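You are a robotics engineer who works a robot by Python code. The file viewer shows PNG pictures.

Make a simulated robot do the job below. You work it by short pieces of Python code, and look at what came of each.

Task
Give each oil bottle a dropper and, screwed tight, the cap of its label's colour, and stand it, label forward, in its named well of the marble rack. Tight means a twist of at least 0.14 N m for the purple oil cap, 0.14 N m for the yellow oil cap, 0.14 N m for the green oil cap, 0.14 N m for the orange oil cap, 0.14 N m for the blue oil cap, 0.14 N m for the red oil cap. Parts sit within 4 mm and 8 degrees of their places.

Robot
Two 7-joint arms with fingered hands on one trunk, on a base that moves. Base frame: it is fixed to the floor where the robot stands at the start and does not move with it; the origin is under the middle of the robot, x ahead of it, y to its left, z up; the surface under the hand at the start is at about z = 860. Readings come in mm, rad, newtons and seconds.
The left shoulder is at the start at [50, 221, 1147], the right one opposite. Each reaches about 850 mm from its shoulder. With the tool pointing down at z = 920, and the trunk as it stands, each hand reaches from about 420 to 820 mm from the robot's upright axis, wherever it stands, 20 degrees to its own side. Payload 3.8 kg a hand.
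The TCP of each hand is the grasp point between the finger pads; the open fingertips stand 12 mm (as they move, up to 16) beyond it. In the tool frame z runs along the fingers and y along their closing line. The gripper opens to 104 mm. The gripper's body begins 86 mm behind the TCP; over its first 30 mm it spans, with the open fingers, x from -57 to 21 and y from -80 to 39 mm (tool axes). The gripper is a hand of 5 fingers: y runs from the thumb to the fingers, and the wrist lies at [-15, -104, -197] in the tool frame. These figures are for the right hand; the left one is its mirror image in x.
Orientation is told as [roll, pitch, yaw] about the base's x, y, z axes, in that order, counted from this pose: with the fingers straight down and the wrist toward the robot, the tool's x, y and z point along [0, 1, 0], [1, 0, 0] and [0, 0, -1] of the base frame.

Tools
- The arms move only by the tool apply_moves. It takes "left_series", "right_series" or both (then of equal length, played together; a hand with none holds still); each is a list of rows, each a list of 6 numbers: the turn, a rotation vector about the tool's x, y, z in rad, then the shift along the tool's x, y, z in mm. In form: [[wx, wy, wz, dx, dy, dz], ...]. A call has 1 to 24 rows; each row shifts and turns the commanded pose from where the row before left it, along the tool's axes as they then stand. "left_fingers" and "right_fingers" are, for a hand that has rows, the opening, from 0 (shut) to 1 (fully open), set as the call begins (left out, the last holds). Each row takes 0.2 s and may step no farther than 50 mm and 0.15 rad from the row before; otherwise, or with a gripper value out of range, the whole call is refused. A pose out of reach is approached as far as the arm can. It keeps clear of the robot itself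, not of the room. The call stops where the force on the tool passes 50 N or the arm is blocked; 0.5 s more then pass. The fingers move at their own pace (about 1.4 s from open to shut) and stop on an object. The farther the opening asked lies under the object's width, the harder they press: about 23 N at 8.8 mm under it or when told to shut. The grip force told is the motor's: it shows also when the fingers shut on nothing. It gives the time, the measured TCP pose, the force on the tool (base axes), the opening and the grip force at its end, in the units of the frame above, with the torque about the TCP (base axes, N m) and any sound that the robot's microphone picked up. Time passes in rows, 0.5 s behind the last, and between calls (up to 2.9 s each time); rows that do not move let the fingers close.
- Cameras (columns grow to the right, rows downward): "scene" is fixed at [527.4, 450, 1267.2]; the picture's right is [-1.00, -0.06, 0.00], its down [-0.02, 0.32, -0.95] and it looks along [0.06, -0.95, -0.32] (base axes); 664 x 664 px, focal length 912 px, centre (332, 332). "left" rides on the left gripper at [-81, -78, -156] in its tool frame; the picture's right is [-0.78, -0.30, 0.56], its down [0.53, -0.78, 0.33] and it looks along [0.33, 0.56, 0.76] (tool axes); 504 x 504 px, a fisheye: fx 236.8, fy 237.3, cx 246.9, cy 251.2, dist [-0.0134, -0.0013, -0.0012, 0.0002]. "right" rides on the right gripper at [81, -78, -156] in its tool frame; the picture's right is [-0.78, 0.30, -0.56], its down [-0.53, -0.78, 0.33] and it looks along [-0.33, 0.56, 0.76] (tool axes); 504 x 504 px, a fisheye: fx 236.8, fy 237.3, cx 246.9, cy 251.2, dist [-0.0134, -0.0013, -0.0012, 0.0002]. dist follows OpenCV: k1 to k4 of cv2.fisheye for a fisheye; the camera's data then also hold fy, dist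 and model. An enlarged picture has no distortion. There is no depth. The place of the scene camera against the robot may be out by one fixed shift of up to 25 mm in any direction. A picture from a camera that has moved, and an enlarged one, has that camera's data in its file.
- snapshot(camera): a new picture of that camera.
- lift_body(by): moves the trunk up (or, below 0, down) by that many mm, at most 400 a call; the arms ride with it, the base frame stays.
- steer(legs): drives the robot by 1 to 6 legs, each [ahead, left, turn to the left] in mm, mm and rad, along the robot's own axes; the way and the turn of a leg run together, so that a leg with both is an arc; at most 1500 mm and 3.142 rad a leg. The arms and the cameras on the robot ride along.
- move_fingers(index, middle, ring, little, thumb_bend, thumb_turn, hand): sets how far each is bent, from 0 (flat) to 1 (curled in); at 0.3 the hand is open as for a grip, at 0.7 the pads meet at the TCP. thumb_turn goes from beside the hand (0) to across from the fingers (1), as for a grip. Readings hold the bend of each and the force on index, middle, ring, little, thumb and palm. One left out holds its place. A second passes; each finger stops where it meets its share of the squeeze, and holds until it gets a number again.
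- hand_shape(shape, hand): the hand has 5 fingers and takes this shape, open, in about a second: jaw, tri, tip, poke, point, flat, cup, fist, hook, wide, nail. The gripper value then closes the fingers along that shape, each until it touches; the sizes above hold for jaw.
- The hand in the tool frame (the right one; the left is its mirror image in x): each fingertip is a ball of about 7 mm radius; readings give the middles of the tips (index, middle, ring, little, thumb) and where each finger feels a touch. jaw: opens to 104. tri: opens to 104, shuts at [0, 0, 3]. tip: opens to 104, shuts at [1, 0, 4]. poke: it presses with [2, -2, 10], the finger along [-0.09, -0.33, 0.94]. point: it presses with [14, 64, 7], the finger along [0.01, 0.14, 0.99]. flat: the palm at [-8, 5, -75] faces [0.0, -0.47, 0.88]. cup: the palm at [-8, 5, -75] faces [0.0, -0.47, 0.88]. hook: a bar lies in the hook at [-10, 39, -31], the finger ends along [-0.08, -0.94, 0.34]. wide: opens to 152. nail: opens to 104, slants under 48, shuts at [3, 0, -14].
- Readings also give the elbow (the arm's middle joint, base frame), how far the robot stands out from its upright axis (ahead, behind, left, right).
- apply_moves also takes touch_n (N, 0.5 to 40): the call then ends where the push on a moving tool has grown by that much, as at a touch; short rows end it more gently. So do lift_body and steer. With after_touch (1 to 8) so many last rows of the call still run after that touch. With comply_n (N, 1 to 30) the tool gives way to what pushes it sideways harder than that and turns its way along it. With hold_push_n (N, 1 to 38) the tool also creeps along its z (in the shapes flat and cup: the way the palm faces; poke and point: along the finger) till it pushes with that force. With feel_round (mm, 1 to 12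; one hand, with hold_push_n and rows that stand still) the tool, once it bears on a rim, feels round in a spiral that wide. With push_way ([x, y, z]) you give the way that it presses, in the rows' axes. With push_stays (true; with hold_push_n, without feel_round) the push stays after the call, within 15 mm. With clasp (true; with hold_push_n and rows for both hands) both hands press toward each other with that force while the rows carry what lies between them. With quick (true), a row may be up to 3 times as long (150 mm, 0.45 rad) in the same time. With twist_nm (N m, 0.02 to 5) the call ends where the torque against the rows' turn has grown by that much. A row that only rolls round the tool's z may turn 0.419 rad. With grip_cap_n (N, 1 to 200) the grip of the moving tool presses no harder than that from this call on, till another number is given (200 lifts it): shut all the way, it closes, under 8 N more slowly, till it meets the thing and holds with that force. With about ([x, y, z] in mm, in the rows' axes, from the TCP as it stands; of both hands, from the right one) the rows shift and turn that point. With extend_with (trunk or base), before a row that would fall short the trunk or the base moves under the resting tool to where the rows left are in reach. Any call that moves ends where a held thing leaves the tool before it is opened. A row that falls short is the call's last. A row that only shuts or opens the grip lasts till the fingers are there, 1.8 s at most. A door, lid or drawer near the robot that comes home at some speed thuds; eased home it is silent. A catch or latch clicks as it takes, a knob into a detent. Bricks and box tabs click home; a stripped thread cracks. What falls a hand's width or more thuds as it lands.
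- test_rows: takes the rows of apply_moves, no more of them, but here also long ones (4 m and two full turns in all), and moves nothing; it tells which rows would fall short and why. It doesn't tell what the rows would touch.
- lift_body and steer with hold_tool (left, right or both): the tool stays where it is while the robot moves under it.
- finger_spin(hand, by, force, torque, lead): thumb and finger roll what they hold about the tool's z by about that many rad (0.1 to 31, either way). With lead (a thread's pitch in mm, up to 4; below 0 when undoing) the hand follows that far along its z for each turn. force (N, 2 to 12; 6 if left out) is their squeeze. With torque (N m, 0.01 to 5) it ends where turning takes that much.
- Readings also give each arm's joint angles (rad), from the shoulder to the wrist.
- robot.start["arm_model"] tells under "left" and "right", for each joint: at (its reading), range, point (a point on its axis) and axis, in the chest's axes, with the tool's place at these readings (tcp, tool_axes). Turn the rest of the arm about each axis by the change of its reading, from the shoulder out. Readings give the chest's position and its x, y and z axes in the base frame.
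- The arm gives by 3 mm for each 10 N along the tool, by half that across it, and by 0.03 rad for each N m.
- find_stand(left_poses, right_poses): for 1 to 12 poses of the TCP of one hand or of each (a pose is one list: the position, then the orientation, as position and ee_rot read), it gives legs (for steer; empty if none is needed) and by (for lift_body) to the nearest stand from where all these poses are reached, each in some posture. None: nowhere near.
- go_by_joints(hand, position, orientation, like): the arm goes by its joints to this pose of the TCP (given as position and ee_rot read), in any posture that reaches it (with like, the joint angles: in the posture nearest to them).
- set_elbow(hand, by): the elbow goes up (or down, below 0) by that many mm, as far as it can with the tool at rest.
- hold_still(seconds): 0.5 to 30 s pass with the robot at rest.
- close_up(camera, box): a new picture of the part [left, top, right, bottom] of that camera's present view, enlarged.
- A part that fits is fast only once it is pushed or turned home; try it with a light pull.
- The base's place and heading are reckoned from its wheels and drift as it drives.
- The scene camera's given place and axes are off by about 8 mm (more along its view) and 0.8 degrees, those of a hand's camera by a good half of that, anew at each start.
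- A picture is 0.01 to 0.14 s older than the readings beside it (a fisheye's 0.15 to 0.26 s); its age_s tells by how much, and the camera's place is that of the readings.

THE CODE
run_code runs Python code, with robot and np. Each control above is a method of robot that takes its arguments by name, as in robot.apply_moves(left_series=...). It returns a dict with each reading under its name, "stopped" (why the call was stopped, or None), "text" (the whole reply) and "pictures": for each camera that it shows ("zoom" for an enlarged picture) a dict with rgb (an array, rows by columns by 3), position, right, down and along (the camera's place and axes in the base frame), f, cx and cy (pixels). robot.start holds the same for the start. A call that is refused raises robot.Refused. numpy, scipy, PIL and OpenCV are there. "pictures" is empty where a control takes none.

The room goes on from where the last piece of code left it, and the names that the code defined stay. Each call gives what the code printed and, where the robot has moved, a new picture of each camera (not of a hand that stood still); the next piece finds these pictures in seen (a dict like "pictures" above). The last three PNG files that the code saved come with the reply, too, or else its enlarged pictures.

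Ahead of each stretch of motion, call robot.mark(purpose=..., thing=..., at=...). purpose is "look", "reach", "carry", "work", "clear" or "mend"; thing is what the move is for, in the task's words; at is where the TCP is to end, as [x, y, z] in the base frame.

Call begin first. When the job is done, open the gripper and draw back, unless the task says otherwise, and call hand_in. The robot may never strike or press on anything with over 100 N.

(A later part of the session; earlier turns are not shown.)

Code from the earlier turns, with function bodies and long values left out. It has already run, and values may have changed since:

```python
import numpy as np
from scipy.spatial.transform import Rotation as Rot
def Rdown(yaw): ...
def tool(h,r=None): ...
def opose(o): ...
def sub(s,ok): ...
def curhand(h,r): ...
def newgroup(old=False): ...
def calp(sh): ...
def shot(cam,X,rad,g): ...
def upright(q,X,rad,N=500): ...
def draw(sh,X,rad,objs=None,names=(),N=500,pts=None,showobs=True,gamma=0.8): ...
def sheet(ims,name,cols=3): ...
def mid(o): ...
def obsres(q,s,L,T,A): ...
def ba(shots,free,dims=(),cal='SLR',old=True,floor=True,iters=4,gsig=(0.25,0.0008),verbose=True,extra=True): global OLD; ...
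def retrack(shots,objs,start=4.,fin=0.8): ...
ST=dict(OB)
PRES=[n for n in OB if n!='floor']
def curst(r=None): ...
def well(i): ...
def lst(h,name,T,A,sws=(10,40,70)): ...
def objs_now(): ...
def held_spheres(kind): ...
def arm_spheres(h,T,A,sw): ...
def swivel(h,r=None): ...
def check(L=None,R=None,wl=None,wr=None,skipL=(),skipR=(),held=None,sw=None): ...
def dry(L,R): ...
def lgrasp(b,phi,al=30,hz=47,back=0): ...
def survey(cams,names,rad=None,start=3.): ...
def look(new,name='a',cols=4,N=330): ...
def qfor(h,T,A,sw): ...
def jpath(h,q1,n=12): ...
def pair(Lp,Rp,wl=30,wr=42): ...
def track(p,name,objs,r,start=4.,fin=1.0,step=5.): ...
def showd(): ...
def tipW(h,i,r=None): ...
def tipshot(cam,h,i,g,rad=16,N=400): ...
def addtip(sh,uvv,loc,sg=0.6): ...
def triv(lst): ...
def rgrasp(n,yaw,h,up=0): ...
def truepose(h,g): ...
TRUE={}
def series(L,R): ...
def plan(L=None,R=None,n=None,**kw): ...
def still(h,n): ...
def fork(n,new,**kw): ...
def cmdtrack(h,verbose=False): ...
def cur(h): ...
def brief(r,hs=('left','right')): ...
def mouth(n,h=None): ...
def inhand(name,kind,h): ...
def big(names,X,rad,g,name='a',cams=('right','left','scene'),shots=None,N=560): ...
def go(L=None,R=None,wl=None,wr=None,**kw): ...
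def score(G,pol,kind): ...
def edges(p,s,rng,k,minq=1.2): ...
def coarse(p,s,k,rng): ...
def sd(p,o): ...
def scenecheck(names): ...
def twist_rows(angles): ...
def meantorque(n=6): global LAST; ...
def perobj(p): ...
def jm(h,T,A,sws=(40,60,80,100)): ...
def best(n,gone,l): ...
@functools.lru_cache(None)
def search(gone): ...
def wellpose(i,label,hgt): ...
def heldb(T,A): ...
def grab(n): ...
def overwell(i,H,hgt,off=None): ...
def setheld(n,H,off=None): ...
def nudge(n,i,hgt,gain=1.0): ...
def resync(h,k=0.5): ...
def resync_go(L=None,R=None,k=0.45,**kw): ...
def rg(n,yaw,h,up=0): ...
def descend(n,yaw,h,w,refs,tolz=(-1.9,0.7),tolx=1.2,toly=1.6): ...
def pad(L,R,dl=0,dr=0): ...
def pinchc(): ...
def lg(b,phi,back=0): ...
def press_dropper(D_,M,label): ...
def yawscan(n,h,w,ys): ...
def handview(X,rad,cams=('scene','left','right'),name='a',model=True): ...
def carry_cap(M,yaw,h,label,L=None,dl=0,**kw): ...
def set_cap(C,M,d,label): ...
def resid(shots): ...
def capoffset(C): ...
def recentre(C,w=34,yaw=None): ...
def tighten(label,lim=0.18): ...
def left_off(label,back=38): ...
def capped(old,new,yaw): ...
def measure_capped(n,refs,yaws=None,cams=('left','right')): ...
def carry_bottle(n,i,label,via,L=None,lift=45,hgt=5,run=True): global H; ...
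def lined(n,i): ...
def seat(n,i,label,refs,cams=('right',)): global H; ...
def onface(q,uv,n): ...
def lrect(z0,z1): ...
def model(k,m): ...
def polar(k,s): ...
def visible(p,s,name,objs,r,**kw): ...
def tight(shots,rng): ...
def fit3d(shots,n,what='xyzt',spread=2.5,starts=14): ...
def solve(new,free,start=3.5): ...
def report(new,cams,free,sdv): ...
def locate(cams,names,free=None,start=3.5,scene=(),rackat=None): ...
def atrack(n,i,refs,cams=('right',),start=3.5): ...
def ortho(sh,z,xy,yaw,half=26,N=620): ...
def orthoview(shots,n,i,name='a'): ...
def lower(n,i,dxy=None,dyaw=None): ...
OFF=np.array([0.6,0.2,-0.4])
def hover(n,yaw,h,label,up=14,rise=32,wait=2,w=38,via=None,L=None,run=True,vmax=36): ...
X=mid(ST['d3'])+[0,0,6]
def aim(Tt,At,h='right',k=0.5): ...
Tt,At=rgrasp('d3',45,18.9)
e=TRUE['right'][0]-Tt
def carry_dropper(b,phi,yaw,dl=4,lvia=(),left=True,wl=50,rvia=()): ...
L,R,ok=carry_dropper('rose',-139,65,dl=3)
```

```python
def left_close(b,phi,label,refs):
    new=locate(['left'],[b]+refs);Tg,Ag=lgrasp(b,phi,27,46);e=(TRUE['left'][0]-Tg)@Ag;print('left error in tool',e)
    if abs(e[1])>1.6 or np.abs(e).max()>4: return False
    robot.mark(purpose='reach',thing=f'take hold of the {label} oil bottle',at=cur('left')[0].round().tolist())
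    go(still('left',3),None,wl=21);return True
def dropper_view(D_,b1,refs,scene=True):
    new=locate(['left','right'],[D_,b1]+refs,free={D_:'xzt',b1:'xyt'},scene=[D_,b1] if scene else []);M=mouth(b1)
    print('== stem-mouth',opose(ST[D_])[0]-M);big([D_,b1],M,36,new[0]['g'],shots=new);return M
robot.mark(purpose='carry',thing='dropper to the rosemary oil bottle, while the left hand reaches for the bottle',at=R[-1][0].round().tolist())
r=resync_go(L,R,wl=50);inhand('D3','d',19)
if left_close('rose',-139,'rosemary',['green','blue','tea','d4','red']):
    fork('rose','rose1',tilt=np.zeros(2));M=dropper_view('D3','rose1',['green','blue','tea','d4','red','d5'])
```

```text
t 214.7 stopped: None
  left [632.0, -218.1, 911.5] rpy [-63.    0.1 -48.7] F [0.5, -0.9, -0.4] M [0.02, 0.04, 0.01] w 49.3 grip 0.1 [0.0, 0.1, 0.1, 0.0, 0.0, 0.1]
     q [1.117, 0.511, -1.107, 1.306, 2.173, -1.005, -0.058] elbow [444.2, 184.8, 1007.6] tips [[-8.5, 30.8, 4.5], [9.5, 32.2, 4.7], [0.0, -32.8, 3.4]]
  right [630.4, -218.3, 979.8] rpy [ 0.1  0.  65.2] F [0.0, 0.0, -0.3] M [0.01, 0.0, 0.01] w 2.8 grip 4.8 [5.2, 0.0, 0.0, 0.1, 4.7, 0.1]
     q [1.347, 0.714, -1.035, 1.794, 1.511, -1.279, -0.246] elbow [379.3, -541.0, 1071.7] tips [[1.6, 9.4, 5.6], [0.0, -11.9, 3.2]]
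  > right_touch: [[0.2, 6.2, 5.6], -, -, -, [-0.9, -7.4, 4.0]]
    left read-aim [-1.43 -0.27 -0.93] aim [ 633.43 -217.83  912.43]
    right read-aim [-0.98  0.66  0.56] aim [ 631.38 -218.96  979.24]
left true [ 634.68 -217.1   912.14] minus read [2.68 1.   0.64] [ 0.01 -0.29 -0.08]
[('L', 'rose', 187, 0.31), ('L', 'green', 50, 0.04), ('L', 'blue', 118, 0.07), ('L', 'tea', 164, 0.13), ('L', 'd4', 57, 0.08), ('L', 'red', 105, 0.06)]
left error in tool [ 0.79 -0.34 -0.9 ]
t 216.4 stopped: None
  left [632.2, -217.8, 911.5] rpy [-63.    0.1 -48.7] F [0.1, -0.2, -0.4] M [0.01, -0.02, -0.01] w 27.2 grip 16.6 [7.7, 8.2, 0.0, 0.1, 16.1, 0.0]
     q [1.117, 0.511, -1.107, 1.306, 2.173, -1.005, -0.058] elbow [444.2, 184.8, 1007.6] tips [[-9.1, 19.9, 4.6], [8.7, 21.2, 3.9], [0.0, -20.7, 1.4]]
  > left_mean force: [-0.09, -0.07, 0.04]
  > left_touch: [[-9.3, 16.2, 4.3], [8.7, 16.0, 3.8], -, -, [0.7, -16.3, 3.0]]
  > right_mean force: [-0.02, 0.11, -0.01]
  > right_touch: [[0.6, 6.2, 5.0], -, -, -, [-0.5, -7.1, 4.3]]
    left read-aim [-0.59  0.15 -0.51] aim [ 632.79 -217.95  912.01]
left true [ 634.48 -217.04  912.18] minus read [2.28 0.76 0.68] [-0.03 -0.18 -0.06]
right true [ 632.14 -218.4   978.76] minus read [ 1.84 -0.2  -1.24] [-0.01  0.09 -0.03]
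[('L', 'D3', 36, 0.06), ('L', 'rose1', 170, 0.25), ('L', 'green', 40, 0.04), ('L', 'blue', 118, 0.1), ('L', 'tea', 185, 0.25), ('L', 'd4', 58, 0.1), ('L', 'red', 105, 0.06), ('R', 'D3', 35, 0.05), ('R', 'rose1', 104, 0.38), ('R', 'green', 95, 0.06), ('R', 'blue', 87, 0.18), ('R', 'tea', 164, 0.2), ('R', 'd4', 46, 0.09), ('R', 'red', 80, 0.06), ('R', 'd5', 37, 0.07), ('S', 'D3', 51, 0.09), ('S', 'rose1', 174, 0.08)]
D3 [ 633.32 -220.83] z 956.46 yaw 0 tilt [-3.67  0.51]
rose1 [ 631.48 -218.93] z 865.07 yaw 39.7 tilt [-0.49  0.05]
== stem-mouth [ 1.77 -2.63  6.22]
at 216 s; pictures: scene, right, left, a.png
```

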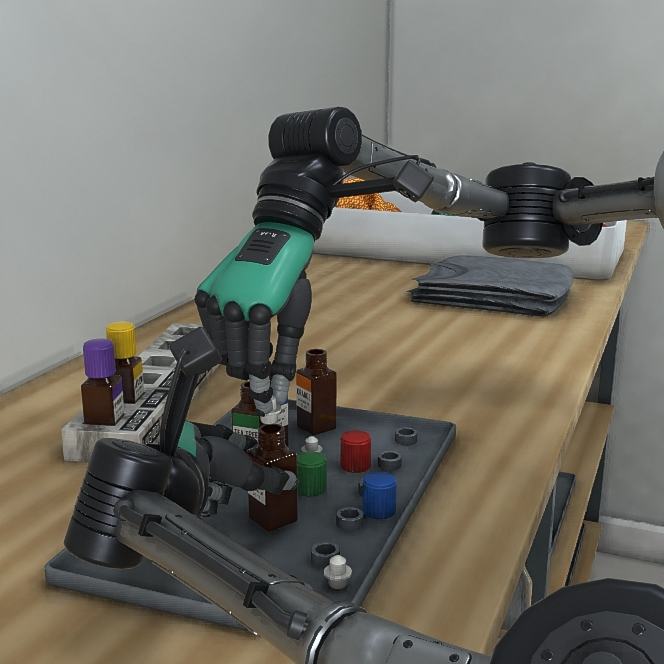

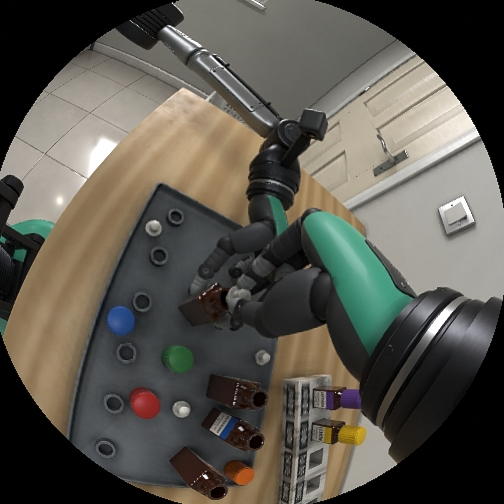

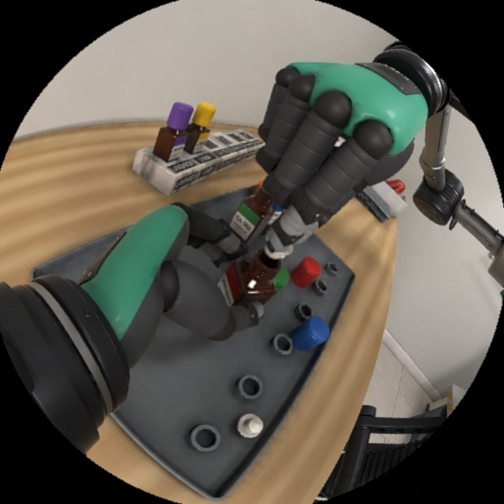

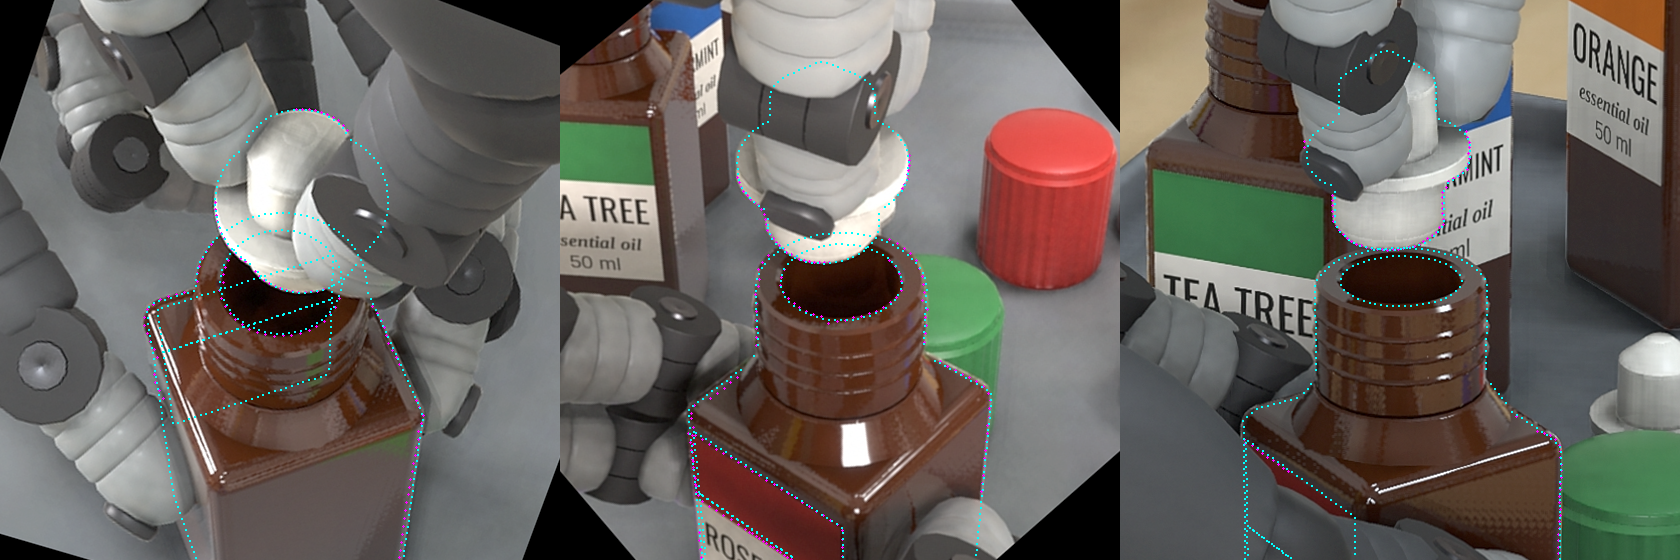

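```python
def align_part(n,Mt,Axis=None):
    To,Ao=opose(ST[n]);z=Ao[:,2];zt=np.array([0,0,1.]) if Axis is None else Axis;ax=np.cross(z,zt);dR=Rot.from_rotvec(ax).as_matrix()
    T,A=TRUE['right'][:2];Tn=Mt+dR@(T-To);Tc,Ac=cur('right');Hh=grab(n);off=T-tool('right')[0]
    _,R=plan(R=[(Tc+(Tn-T)+0.3*(tool('right')[0]-Tc),dR@Ac)],n=3);go(None,R);setheld(n,Hh,off)
REFS=['green','blue','tea','d4','red','d5']
robot.mark(purpose='carry',thing='dropper to the rosemary oil bottle',at=(M+[0,0,26]).round().tolist())
align_part('D3',M+[0,0,3.5]);M=dropper_view('D3','rose1',REFS)
e=opose(ST['D3'])[0]-M
if np.abs(e[:2]).max()<1.5:
    ok=press_dropper('D3',M,'rosemary');print(ok);big([],M+[0,0,4],26,newgroup(),name='b')
```

```text
t 217.4 stopped: None
  right [629.2, -217.1, 977.0] rpy [ 1.2 -3.6 65.1] F [-0.1, 0.3, -0.2] M [0.0, 0.0, -0.02] w 2.8 grip 4.3 [5.3, 0.0, 0.1, 0.0, 4.8, 0.1]
     q [1.302, 0.742, -1.007, 1.815, 1.538, -1.222, -0.269] elbow [370.3, -550.8, 1065.7] tips [[1.6, 9.4, 5.6], [0.0, -11.9, 3.2]]
  > left_touch: [[-8.5, 16.3, 3.6], [8.4, 16.1, 4.2], -, -, [0.2, -16.0, 3.2]]
  > right_touch: [[-0.5, 6.0, 4.0], -, -, -, [-0.8, -7.4, 4.1]]
    right read-aim [ 0.42  0.22 -0.02] aim [ 628.78 -217.32  977.02]
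left true [ 634.35 -217.25  912.34] minus read [2.25 0.55 0.74] [-0.04 -0.18 -0.05]
right true [ 630.43 -219.03  977.41] minus read [ 1.23 -1.93  0.41] [-0.17 -0.1   0.01]
[('L', 'D3', 62, 0.06), ('L', 'rose1', 166, 0.22), ('L', 'green', 40, 0.04), ('L', 'blue', 118, 0.1), ('L', 'tea', 185, 0.24), ('L', 'd4', 59, 0.09), ('L', 'red', 105, 0.06), ('R', 'D3', 35, 0.07), ('R', 'rose1', 91, 0.33), ('R', 'green', 95, 0.06), ('R', 'blue', 90, 0.14), ('R', 'tea', 163, 0.17), ('R', 'd4', 48, 0.16), ('R', 'red', 79, 0.05), ('R', 'd5', 46, 0.07), ('S', 'D3', 32, 0.16), ('S', 'rose1', 173, 0.08)]
D3 [ 631.19 -218.33] z 953.75 yaw -0.1 tilt [-0.02  1.04]
rose1 [ 631.27 -218.8 ] z 865.07 yaw 40.0 tilt [-0.54  0.26]
== stem-mouth [-0.47 -0.33  3.51]
t 220.0 stopped: stopped in row 10 (right hand): the force on the tool changed by as much as was asked; the commanded pose now lies on the row's line, as far along as the tool got
  right [629.7, -216.1, 963.9] rpy [ 1.1 -3.4 65.1] F [0.0, -0.2, 1.3] M [-0.05, 0.03, -0.03] w 4.7 grip 8.3 [9.1, 0.1, 0.1, 0.0, 9.5, 0.0]
     q [1.276, 0.745, -1.016, 1.817, 1.52, -1.203, -0.279] elbow [366.8, -551.4, 1062.9] tips [[1.1, 9.3, 5.0], [0.0, -11.9, 3.2]]
  > left_touch: [[-7.6, 15.8, 3.1], [9.0, 15.8, 4.2], -, -, [-0.1, -15.8, 2.0]]
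  > right_touch: [[1.0, 5.5, 4.7], -, -, -, [-1.3, -7.9, 4.7]]
  > heard: snap
  > stopped in row 10 (right hand): the force on the tool changed by as much as was asked; the commanded pose now lies on the row's line, as far along as the tool got
    right read-aim [ 0.38  0.83 -0.11] aim [ 629.32 -216.93  964.01]
stem in by 9.586673011859602
t 221.5 stopped: None
  right [629.1, -218.1, 965.6] rpy [ 1.1 -3.5 65.1] F [1.5, 0.3, -2.6] M [-0.01, 0.0, 0.02] w 3.7 grip 9.5 [8.2, 0.0, 0.1, 0.0, 7.7, 0.0]
     q [1.278, 0.747, -1.012, 1.82, 1.524, -1.206, -0.278] elbow [370.4, -552.0, 1065.6] tips [[0.9, 10.6, 5.2], [0.0, -11.9, 3.2]]
  > left_mean force: [-0.31, 0.63, 1.68]
  > left_touch: [[-9.8, 15.9, 2.3], [9.1, 16.3, 3.7], -, -, [-0.2, -16.4, 3.0]]
  > right_mean force: [0.36, -0.12, -2.33]
  > right_touch: [[0.0, 4.5, 4.9], -, -, -, [-1.7, -7.5, 3.8]]
    right read-aim [-0.22 -1.17 -1.21] aim [ 629.32 -216.93  966.81]
True
at 222 s; pictures: scene, right, a.png, b.png
```

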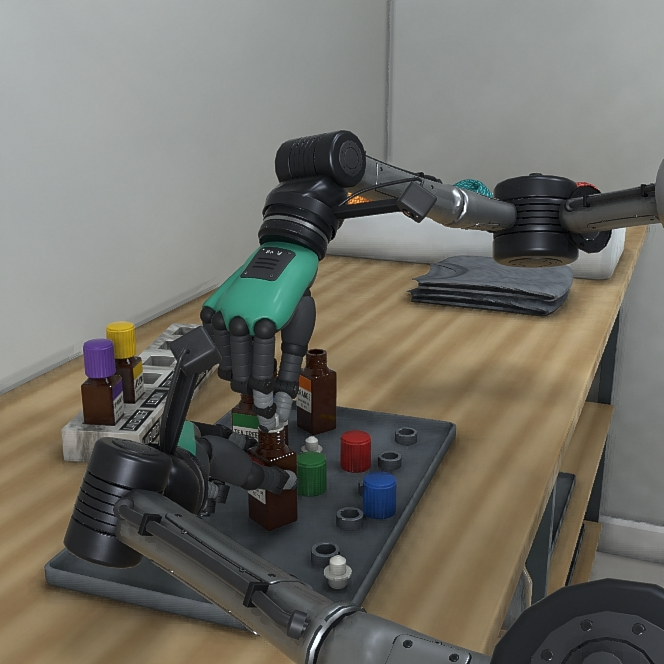

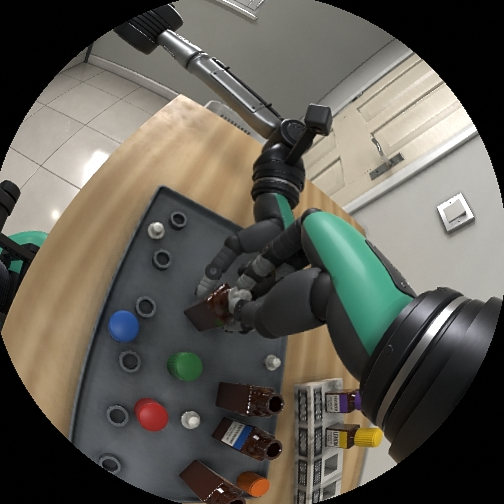

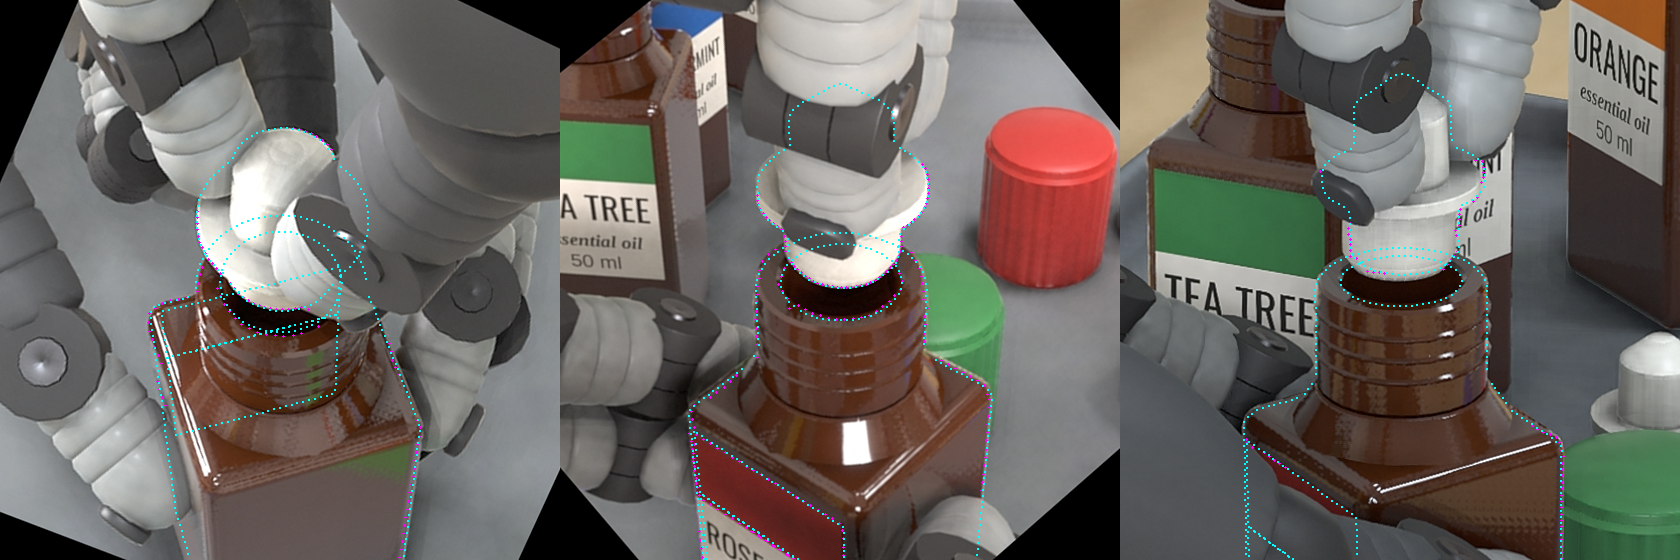

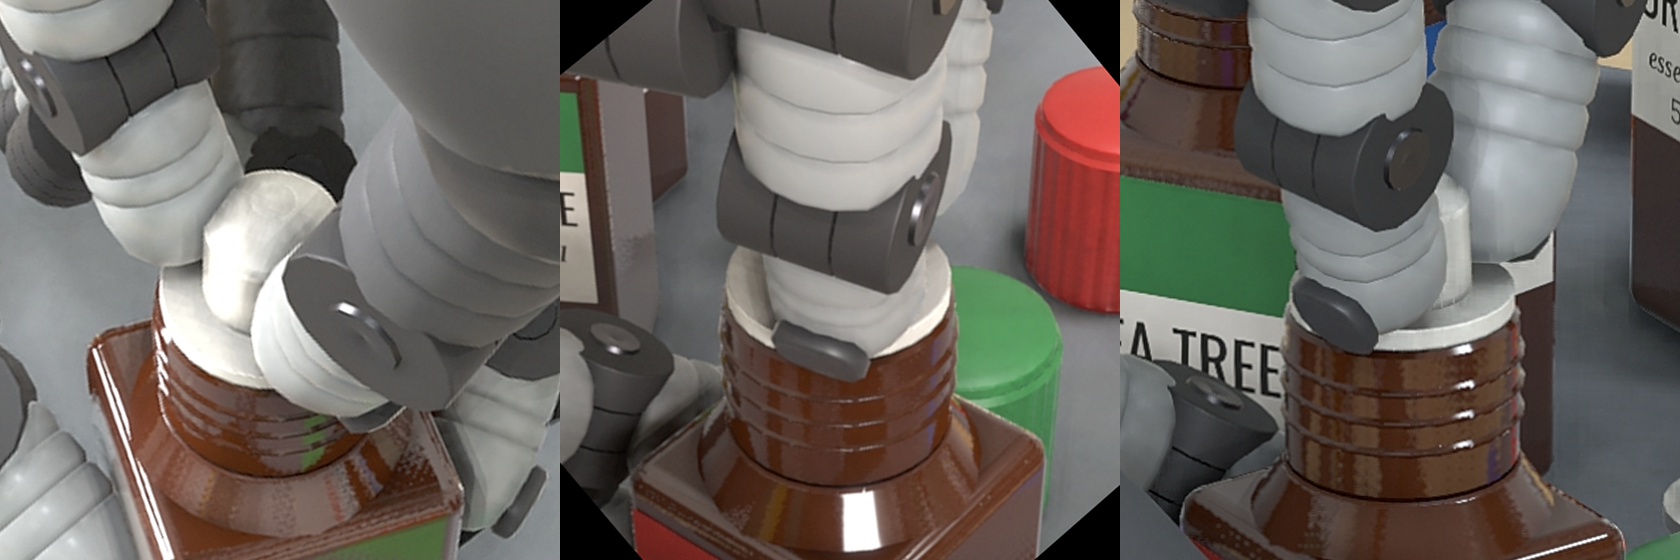

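```python
PRES.remove('D3');fork('rose1','rose2',k='B');OFF=np.array([1.2,0.,-0.5]);PIN=np.array([-0.4,0.7,3.6])
yawscan('red',21,40,range(70,125,10))
if hover('red',95,21,'red oil cap',up=20,rise=27,wait=1,w=41,vmax=32):
    G30=locate(['right'],['red','blue','green','d6','ora','d4']);print(rgrasp('red',95,21,20)[0]);look(G30,'a',6,280)
```

```text
red [(70, 9, 'gree', 13, 66, 0.51), (80, 14, 'gree', 14, 66, 0.59), (90, 20, 'gree', 12, 64, 0.66), (100, 20, 'gree', 11, 59, 0.69), (110, 21, 'gree', 12, 56, 0.6), (120, 17, 'd6', 13, 56, 0.59)]
11
right sw 68 clear [(13, 'rose2'), (14, 'rose2'), (22, 'rose2'), (22, 'rose2'), (44, 'rose2'), (72, 'rose2'), (60, 'ora'), (43, 'red'), (22, 'red'), (12, 'red'), (10, 'red')] 
   joint margin [0.7, 0.7, 0.7, 0.69, 0.62, 0.54, 0.49, 0.52, 0.55, 0.56, 0.56]
hand-hand [22, 28, 46, 65, 74, 93, 103, 85, 73, 68, 67]
['every row is in reach']
t 225.4 stopped: None
  right [562.2, -327.7, 909.1] rpy [-0.3 -0.3 94.8] F [-1.1, 0.0, 1.1] M [0.02, 0.0, 0.03] w 39.8 grip 0.1 [0.0, 0.0, 0.1, 0.0, 0.0, 0.1]
     q [1.089, 0.997, -0.925, 1.833, 1.836, -1.405, -1.035] elbow [303.9, -594.9, 1055.6] tips [[0.8, 27.8, 4.8], [0.2, -28.0, 2.7]]
  > left_touch: [[-7.8, 15.8, 4.5], [8.7, 15.7, 2.4], -, -, [-0.1, -16.4, 1.9]]
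    right read-aim [-0.65  0.51 -1.07] aim [ 562.85 -328.21  910.17]
right true [ 563.75 -328.5   909.77] minus read [ 1.55 -0.8   0.67] [-0.04 -0.04  0.03]
[('R', 'red', 124, 0.05), ('R', 'blue', 126, 0.05), ('R', 'green', 49, 0.05), ('R', 'ora', 146, 0.2), ('R', 'd4', 42, 0.07)]
[ 564.05 -328.21  909.67]
at 225 s; pictures: scene, right, a.png
```

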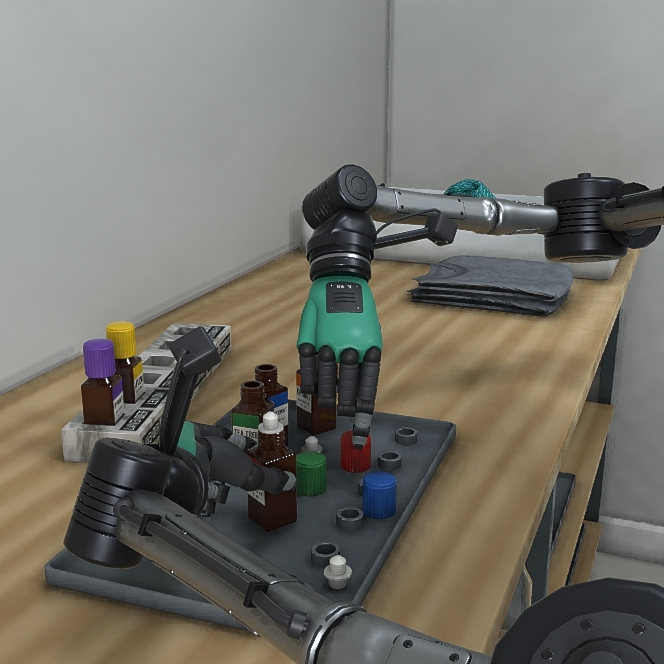

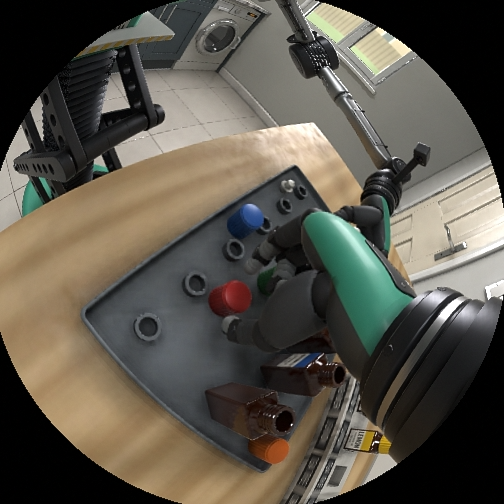

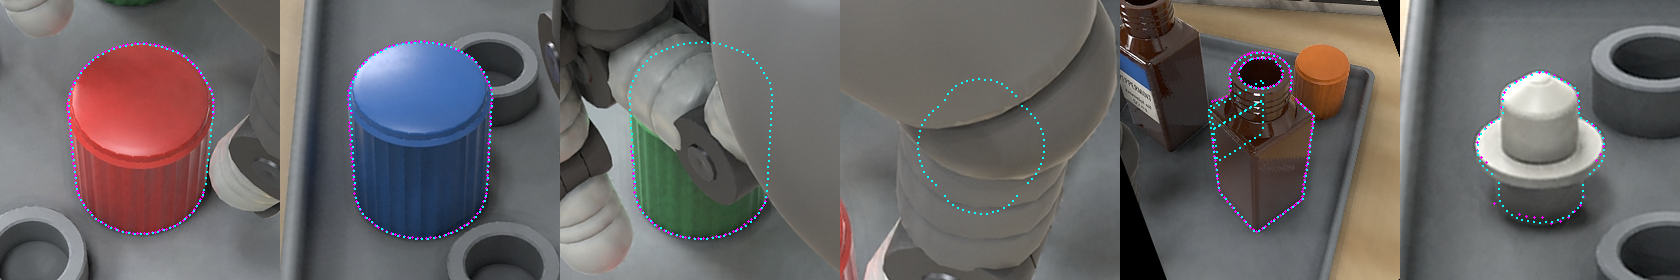

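```python
def cap_view(C,b2,refs,scene=True):
    new=locate(['left','right'],[C,b2]+refs,free={C:'xzt',b2:'xyt'},scene=[C,b2] if scene else []);M=mouth(b2)
    print('== cap-mouth',opose(ST[C])[0]-M);capoffset(C);big([C,b2],M+[0,0,15],40,new[0]['g'],shots=new);return M
ok=descend('red',95,21,39,['blue','ora','orange'],tolz=(-3,2),tolx=1.2,toly=2.2)
if ok:
    r=go(None,still('right',3),wr=0,grip_cap_n=10);PRES.remove('red')
    L,R,ok=carry_cap(M,95,20.5,'rose')
    if ok:
        robot.mark(purpose='carry',thing='red oil cap to the rosemary oil bottle',at=R[-1][0].round().tolist())
        r=resync_go(None,R);inhand('C3','c',21);REFS=['green','blue','tea','d4','d5','d6'];M=cap_view('C3','rose2',REFS)
```

```text
t 227.0 stopped: None
  right [563.0, -329.5, 890.3] rpy [ 0.5  0.2 94.9] F [0.6, 0.4, 0.0] M [-0.02, -0.02, 0.0] w 38.6 grip 0.1 [0.1, 0.0, 0.1, 0.0, 0.1, 0.1]
     q [1.065, 0.984, -0.941, 1.815, 1.81, -1.389, -1.052] elbow [307.3, -595.5, 1053.2] tips [[-0.1, 27.0, 4.2], [0.1, -27.3, 2.9]]
  > left_touch: [[-8.5, 16.0, 4.5], [8.5, 16.3, 2.7], -, -, [0.5, -16.0, 1.6]]
    right read-aim [ 0.2  -1.59  0.5 ] aim [ 562.8  -327.91  889.8 ]
right true [ 563.86 -329.25  890.34] minus read [0.86 0.25 0.04] [0.02 0.05 0.09]
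[('R', 'red', 148, 0.06), ('R', 'blue', 135, 0.05), ('R', 'ora', 138, 0.22), ('R', 'orange', 65, 0.07)]
error base [-0.19 -1.05  0.67] tool [ 0.28 -1.03 -0.67]
t 228.9 stopped: None
  right [563.1, -329.5, 890.0] rpy [ 0.4  0.2 94.8] F [0.3, 1.0, -0.7] M [-0.02, 0.01, 0.04] w 23.0 grip 10.2 [9.2, 0.1, 0.0, 0.0, 9.2, 0.0]
     q [1.065, 0.984, -0.941, 1.813, 1.81, -1.389, -1.054] elbow [307.3, -595.5, 1053.2] tips [[0.5, 18.8, 4.5], [-0.2, -18.9, 2.1]]
  > left_mean force: [0.17, -0.13, 0.17]
  > left_touch: [[-8.7, 15.3, 4.0], [9.3, 15.8, 2.8], -, -, [0.3, -15.6, 1.6]]
  > right_mean force: [0.06, 0.06, -0.03]
  > right_touch: [[-0.5, 13.7, 4.3], -, -, -, [-1.1, -14.3, 3.1]]
    right read-aim [ 0.24 -1.11  0.05] aim [ 562.86 -328.39  889.95]
right sw 70 clear [(8, 'r5'), (24, 'r5'), (48, 'd6'), (62, 'ora'), (76, 'tea'), (67, 'rose2'), (44, 'rose2'), (21, 'rose2'), (12, 'rose2'), (9, 'rose2'), (6, 'rose2')] 
   joint margin [0.6, 0.58, 0.55, 0.51, 0.49, 0.51, 0.52, 0.53, 0.54, 0.55, 0.55]
hand-hand [63, 70, 85, 105, 109, 87, 69, 57, 53, 50, 47]
['every row is in reach']
t 231.5 stopped: None
  right [631.8, -216.5, 993.3] rpy [ 0.3  0.3 94.8] F [-0.7, 0.1, -0.4] M [-0.04, 0.01, -0.02] w 23.0 grip 9.8 [9.3, 0.1, 0.0, 0.0, 9.3, 0.0]
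     q [1.401, 0.565, -1.004, 1.529, 1.765, -1.52, -0.826] elbow [409.4, -510.0, 1079.5] tips [[0.5, 18.8, 4.5], [-0.2, -18.9, 2.1]]
  > left_touch: [[-8.8, 14.6, 3.7], [7.7, 15.5, 3.0], -, -, [0.3, -16.6, 2.2]]
  > right_touch: [[-1.1, 14.2, 4.0], -, -, -, [-0.2, -15.0, 2.6]]
    right read-aim [ 1.69  2.09 -0.74] aim [ 630.11 -218.59  994.04]
left true [ 631.83 -218.1   912.53] minus read [ 1.13 -0.4   0.23] [-0.06 -0.25 -0.07]
right true [ 633.18 -217.29  995.02] minus read [ 1.38 -0.79  1.72] [-0.01  0.27 -0.04]
[('L', 'C3', 112, 0.03), ('L', 'rose2', 114, 0.24), ('L', 'green', 38, 0.04), ('L', 'blue', 118, 0.1), ('L', 'tea', 193, 0.22), ('L', 'd4', 58, 0.08), ('R', 'C3', 130, 0.07), ('R', 'rose2', 58, 0.13), ('R', 'green', 90, 0.09), ('R', 'blue', 89, 0.1), ('R', 'tea', 137, 0.29), ('R', 'd4', 45, 0.09), ('R', 'd5', 39, 0.07), ('R', 'd6', 48, 0.03), ('S', 'C3', 99, 0.13), ('S', 'rose2', 168, 0.12)]
C3 [ 632.48 -217.55] z 970.11 yaw 0 tilt [-0.63  0.02]
rose2 [ 631.75 -219.25] z 865.07 yaw 40.0 tilt [-1.51 -0.33]
== cap-mouth [ 1.23 -0.55 19.9 ]
cap in tool [ 0.67 -0.18  4.92]
at 232 s; pictures: scene, right, a.png
```

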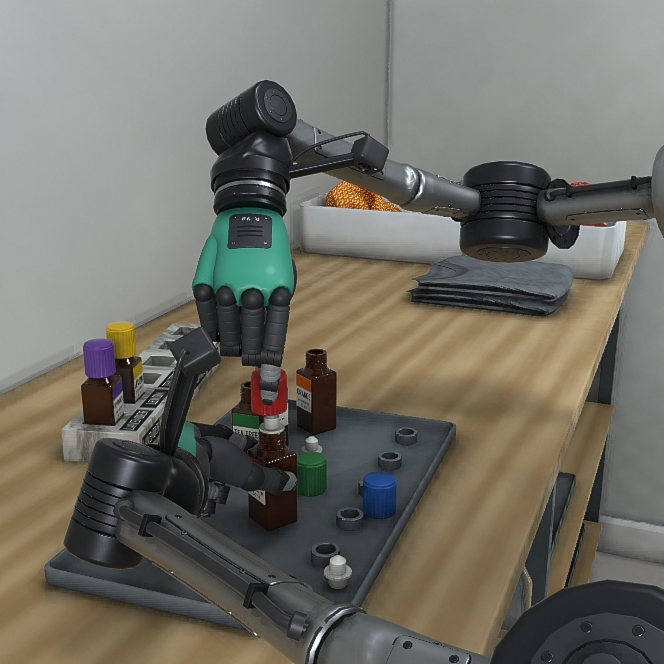

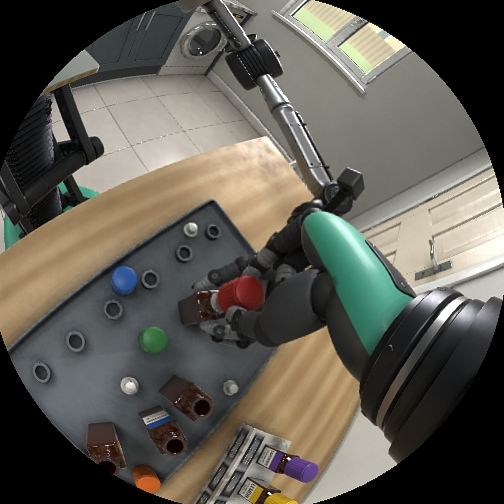

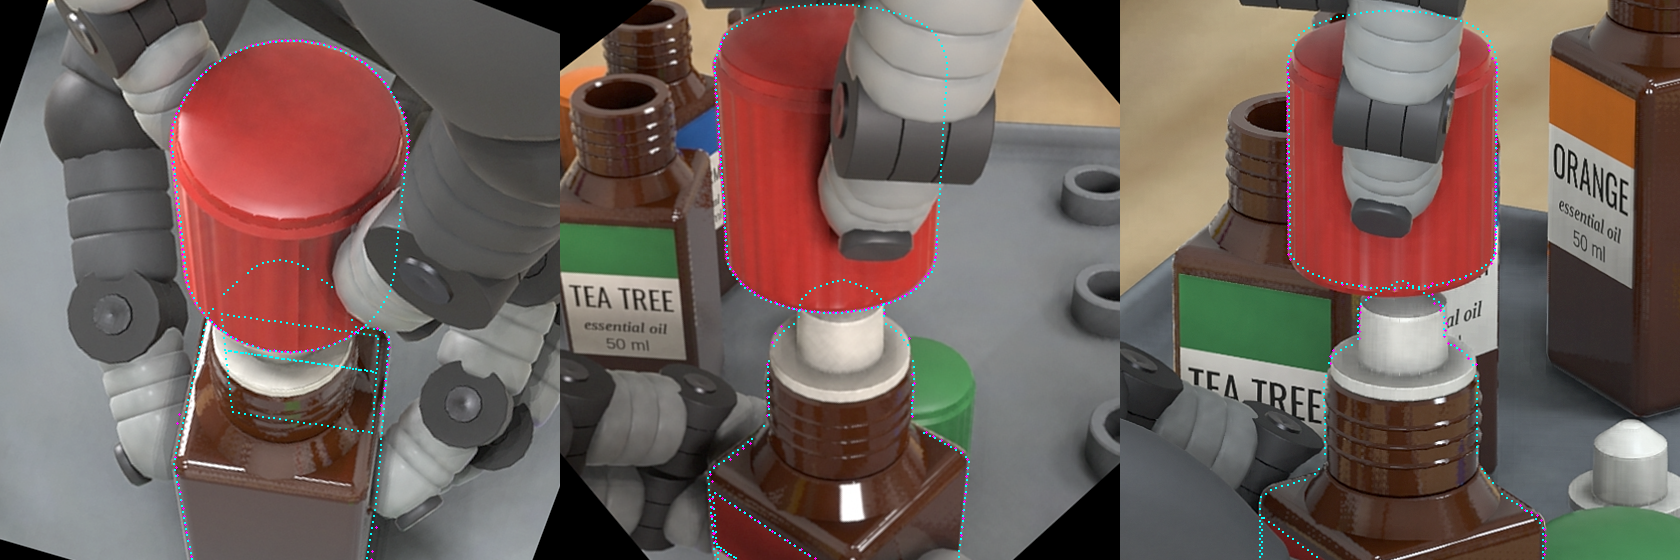

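```python
import inspect
names=['go','resync_go','plan','pad','still','check','dry','resync','do','yawscan','pair','lg','lgrasp','rg','rgrasp','hover','descend','carry_dropper','left_close','fork','dropper_view','align_part','press_dropper','carry_cap','cap_view','set_cap','recentre','tighten','meantorque','left_off','capped','measure_capped','carry_bottle','atrack','seat','nudge','lower','inhand','grab','setheld','locate','well','tool']
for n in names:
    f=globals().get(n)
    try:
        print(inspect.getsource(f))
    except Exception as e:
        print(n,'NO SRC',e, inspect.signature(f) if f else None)
```

```text
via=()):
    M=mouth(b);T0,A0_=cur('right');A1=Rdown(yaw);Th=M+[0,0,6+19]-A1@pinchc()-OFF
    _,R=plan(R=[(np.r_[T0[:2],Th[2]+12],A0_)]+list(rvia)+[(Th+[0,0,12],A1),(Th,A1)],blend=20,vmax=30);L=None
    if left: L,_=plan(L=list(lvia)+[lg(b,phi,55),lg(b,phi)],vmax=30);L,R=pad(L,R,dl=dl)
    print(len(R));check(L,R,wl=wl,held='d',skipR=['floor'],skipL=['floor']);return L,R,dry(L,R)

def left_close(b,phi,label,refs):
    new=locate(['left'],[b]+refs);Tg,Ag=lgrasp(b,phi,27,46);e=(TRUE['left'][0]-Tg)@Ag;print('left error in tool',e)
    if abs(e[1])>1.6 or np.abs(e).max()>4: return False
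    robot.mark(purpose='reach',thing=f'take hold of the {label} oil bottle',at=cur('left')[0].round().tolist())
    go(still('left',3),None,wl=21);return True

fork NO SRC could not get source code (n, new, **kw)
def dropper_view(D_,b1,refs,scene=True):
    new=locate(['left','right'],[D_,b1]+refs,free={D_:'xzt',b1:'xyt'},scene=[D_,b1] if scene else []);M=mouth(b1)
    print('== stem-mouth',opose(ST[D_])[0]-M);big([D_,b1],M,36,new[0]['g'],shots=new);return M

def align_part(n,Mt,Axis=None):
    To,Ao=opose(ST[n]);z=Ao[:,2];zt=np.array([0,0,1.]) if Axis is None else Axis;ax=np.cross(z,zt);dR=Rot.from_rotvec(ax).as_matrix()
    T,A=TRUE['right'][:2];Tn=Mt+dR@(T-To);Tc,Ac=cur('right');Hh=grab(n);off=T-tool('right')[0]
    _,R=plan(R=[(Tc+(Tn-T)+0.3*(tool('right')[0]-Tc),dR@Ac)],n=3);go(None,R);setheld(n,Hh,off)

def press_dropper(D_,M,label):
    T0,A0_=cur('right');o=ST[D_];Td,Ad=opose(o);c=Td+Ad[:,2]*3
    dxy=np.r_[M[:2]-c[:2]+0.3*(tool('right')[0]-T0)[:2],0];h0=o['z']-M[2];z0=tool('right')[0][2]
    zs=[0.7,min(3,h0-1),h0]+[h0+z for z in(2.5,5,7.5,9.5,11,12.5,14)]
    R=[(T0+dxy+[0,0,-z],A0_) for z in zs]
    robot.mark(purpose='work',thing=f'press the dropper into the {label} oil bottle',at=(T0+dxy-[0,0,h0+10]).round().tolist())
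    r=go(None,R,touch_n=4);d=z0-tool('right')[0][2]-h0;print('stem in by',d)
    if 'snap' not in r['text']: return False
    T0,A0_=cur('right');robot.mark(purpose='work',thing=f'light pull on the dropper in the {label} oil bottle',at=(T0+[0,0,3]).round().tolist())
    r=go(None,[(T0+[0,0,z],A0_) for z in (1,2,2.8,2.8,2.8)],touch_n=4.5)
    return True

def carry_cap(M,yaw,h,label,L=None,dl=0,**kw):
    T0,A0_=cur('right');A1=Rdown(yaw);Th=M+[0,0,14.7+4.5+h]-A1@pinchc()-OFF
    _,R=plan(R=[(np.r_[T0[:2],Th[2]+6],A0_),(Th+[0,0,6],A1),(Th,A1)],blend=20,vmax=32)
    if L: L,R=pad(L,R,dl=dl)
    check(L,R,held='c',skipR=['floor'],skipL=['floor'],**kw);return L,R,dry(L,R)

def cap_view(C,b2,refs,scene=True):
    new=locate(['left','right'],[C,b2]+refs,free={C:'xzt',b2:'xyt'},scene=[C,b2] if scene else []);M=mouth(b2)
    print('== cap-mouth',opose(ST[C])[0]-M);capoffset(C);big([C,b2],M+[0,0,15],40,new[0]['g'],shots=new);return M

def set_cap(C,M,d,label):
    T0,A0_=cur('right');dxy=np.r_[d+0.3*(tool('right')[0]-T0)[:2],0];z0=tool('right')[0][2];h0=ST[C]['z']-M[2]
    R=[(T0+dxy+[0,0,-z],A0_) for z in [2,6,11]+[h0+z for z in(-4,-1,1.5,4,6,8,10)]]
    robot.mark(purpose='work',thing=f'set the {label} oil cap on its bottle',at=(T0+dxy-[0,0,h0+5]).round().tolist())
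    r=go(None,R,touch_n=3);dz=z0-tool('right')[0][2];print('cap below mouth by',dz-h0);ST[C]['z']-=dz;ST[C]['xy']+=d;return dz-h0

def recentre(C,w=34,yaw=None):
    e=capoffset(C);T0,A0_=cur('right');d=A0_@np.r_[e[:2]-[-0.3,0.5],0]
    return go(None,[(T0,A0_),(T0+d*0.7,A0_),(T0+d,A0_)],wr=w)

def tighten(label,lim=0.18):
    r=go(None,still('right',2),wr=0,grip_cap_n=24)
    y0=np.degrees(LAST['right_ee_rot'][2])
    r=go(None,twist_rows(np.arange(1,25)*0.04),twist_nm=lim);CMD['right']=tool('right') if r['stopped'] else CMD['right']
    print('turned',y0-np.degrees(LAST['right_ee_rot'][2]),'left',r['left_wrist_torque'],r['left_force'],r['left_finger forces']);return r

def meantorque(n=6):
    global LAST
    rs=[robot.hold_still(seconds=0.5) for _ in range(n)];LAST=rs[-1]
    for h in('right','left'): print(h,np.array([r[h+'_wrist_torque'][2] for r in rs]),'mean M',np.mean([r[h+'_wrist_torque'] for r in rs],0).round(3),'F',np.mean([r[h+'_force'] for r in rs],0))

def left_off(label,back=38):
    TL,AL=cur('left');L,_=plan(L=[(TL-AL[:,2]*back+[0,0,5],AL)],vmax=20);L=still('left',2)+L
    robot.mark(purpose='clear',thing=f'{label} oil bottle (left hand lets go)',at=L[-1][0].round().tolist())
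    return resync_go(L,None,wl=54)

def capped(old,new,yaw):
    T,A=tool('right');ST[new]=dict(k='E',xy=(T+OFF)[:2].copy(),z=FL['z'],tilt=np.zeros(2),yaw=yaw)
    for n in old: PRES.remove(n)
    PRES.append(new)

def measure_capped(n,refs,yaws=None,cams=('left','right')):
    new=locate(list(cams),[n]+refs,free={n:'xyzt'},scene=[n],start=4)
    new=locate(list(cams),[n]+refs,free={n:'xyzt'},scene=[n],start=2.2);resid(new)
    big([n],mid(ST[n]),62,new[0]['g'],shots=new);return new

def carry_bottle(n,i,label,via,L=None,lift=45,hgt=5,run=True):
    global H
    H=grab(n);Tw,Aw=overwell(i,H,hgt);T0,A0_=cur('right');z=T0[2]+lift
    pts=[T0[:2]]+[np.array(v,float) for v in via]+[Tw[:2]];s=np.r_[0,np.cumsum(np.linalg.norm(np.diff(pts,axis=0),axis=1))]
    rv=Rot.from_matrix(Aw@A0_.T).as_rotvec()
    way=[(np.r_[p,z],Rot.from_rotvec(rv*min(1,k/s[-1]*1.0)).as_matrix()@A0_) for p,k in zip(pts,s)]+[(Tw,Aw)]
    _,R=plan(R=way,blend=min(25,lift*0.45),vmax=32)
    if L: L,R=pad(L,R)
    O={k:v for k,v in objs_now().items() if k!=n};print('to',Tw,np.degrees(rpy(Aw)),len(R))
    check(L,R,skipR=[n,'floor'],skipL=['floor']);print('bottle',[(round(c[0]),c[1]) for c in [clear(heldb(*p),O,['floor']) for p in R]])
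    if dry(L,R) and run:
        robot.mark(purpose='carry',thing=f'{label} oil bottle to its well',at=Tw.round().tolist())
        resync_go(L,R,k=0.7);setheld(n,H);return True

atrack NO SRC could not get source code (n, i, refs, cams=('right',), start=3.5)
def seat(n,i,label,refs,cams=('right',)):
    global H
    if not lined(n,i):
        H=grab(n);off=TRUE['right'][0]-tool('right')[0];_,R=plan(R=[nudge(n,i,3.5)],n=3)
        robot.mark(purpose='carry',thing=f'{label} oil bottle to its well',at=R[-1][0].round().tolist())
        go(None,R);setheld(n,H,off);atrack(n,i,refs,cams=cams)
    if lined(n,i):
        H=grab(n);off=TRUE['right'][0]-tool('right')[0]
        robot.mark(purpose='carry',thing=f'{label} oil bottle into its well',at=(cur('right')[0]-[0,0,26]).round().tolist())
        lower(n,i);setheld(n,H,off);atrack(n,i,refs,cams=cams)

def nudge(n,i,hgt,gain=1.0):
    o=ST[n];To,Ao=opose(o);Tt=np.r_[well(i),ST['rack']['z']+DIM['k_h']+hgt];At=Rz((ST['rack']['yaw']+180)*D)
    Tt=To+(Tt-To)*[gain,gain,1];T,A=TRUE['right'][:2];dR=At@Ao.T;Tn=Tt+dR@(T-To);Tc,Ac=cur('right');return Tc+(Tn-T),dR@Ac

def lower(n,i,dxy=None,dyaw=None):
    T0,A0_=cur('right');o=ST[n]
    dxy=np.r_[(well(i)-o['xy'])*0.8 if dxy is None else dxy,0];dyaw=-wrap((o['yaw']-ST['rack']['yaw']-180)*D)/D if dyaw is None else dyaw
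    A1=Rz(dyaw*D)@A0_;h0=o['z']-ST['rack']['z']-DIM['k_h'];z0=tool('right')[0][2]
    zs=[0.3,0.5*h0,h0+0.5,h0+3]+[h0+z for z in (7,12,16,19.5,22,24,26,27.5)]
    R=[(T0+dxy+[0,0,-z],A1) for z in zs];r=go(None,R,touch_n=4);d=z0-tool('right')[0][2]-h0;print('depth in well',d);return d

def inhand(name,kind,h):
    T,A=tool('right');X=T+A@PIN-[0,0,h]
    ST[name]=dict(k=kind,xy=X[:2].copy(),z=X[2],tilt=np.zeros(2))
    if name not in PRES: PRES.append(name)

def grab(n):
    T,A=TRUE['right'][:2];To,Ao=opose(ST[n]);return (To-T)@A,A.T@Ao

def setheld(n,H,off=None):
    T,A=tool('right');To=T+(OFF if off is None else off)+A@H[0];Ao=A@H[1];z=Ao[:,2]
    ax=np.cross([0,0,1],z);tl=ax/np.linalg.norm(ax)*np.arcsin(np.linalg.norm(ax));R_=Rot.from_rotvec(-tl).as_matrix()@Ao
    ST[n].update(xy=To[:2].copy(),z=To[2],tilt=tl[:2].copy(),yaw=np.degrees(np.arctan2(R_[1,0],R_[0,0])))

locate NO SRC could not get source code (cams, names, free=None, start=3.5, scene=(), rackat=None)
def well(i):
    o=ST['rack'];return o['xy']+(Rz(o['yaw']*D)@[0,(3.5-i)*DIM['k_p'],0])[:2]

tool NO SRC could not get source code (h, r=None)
at 232 s; pictures: none, as the robot has not moved
```

```python
names=['go','resync_go','plan','pad','still','check','dry','resync','do','yawscan','pair','lg','lgrasp','rg','rgrasp','hover','descend','twist_rows','overwell','lined']
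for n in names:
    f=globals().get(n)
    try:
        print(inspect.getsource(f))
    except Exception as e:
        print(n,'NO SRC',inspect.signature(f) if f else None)
print(PRES)
for n in PRES: print(n,{k:(np.round(v,2) if not isinstance(v,str) else v) for k,v in ST[n].items()})
print(M, tool('right')[0], cur('right')[0], tool('left')[0])
```

```text
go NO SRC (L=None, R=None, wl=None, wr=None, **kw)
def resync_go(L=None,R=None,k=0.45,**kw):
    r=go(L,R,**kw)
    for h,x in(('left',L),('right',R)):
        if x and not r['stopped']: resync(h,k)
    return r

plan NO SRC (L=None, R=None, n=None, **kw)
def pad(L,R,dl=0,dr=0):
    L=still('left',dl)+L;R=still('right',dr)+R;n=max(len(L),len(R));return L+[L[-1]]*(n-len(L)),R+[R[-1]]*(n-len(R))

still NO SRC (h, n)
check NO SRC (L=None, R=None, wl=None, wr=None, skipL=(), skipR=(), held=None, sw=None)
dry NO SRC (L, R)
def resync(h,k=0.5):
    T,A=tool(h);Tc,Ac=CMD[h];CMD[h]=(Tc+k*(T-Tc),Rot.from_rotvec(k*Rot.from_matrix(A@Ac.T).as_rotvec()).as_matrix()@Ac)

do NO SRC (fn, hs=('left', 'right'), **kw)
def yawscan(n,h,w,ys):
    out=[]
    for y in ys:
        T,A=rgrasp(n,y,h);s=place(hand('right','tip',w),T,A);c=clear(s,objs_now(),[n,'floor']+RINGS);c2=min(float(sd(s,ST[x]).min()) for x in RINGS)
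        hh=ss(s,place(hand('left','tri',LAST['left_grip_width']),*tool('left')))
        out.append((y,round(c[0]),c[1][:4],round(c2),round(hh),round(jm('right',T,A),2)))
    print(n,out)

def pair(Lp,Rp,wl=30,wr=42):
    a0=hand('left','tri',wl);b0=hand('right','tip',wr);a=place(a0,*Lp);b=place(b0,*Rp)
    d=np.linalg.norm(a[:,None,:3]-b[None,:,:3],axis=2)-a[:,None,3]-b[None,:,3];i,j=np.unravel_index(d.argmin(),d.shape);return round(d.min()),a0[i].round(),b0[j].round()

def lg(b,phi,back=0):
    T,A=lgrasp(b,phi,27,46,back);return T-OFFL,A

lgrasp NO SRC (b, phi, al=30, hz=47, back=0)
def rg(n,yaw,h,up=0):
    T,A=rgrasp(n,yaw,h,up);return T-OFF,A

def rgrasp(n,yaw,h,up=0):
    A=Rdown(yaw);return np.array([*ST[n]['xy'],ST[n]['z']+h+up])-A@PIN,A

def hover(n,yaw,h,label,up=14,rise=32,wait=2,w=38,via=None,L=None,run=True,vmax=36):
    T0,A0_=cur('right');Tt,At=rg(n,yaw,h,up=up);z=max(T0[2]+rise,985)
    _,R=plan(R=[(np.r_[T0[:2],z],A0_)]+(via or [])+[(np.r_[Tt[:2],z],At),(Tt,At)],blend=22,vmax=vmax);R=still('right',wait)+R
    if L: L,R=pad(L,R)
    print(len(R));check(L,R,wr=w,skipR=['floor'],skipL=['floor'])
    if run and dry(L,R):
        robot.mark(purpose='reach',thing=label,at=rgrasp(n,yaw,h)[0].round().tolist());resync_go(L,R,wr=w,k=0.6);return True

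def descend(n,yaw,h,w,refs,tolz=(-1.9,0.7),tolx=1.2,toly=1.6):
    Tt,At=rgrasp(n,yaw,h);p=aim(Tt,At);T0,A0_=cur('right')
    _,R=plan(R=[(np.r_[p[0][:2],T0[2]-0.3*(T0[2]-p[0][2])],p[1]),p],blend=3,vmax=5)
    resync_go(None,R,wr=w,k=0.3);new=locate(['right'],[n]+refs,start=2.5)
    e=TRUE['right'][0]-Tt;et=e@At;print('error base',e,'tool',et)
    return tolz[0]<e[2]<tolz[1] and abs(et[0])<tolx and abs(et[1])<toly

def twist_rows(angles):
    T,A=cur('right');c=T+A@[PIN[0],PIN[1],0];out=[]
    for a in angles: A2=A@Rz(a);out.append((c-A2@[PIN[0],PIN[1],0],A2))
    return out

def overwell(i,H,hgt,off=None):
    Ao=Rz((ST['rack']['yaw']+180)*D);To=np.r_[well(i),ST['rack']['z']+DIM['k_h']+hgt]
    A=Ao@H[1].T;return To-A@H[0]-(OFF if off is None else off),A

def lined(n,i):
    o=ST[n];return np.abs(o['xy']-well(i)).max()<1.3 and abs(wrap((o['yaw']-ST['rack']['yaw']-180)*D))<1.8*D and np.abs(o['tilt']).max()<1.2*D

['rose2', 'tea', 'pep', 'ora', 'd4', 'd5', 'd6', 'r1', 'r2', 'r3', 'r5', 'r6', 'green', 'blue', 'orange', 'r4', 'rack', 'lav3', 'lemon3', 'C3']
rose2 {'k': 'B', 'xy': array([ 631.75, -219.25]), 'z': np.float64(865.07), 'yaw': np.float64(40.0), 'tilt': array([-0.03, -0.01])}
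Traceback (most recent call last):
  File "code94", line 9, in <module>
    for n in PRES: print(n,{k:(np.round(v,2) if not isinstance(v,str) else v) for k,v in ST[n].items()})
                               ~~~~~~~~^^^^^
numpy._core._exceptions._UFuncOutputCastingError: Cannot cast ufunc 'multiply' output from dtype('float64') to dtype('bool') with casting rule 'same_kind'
at 232 s; pictures: none, as the robot has not moved
```

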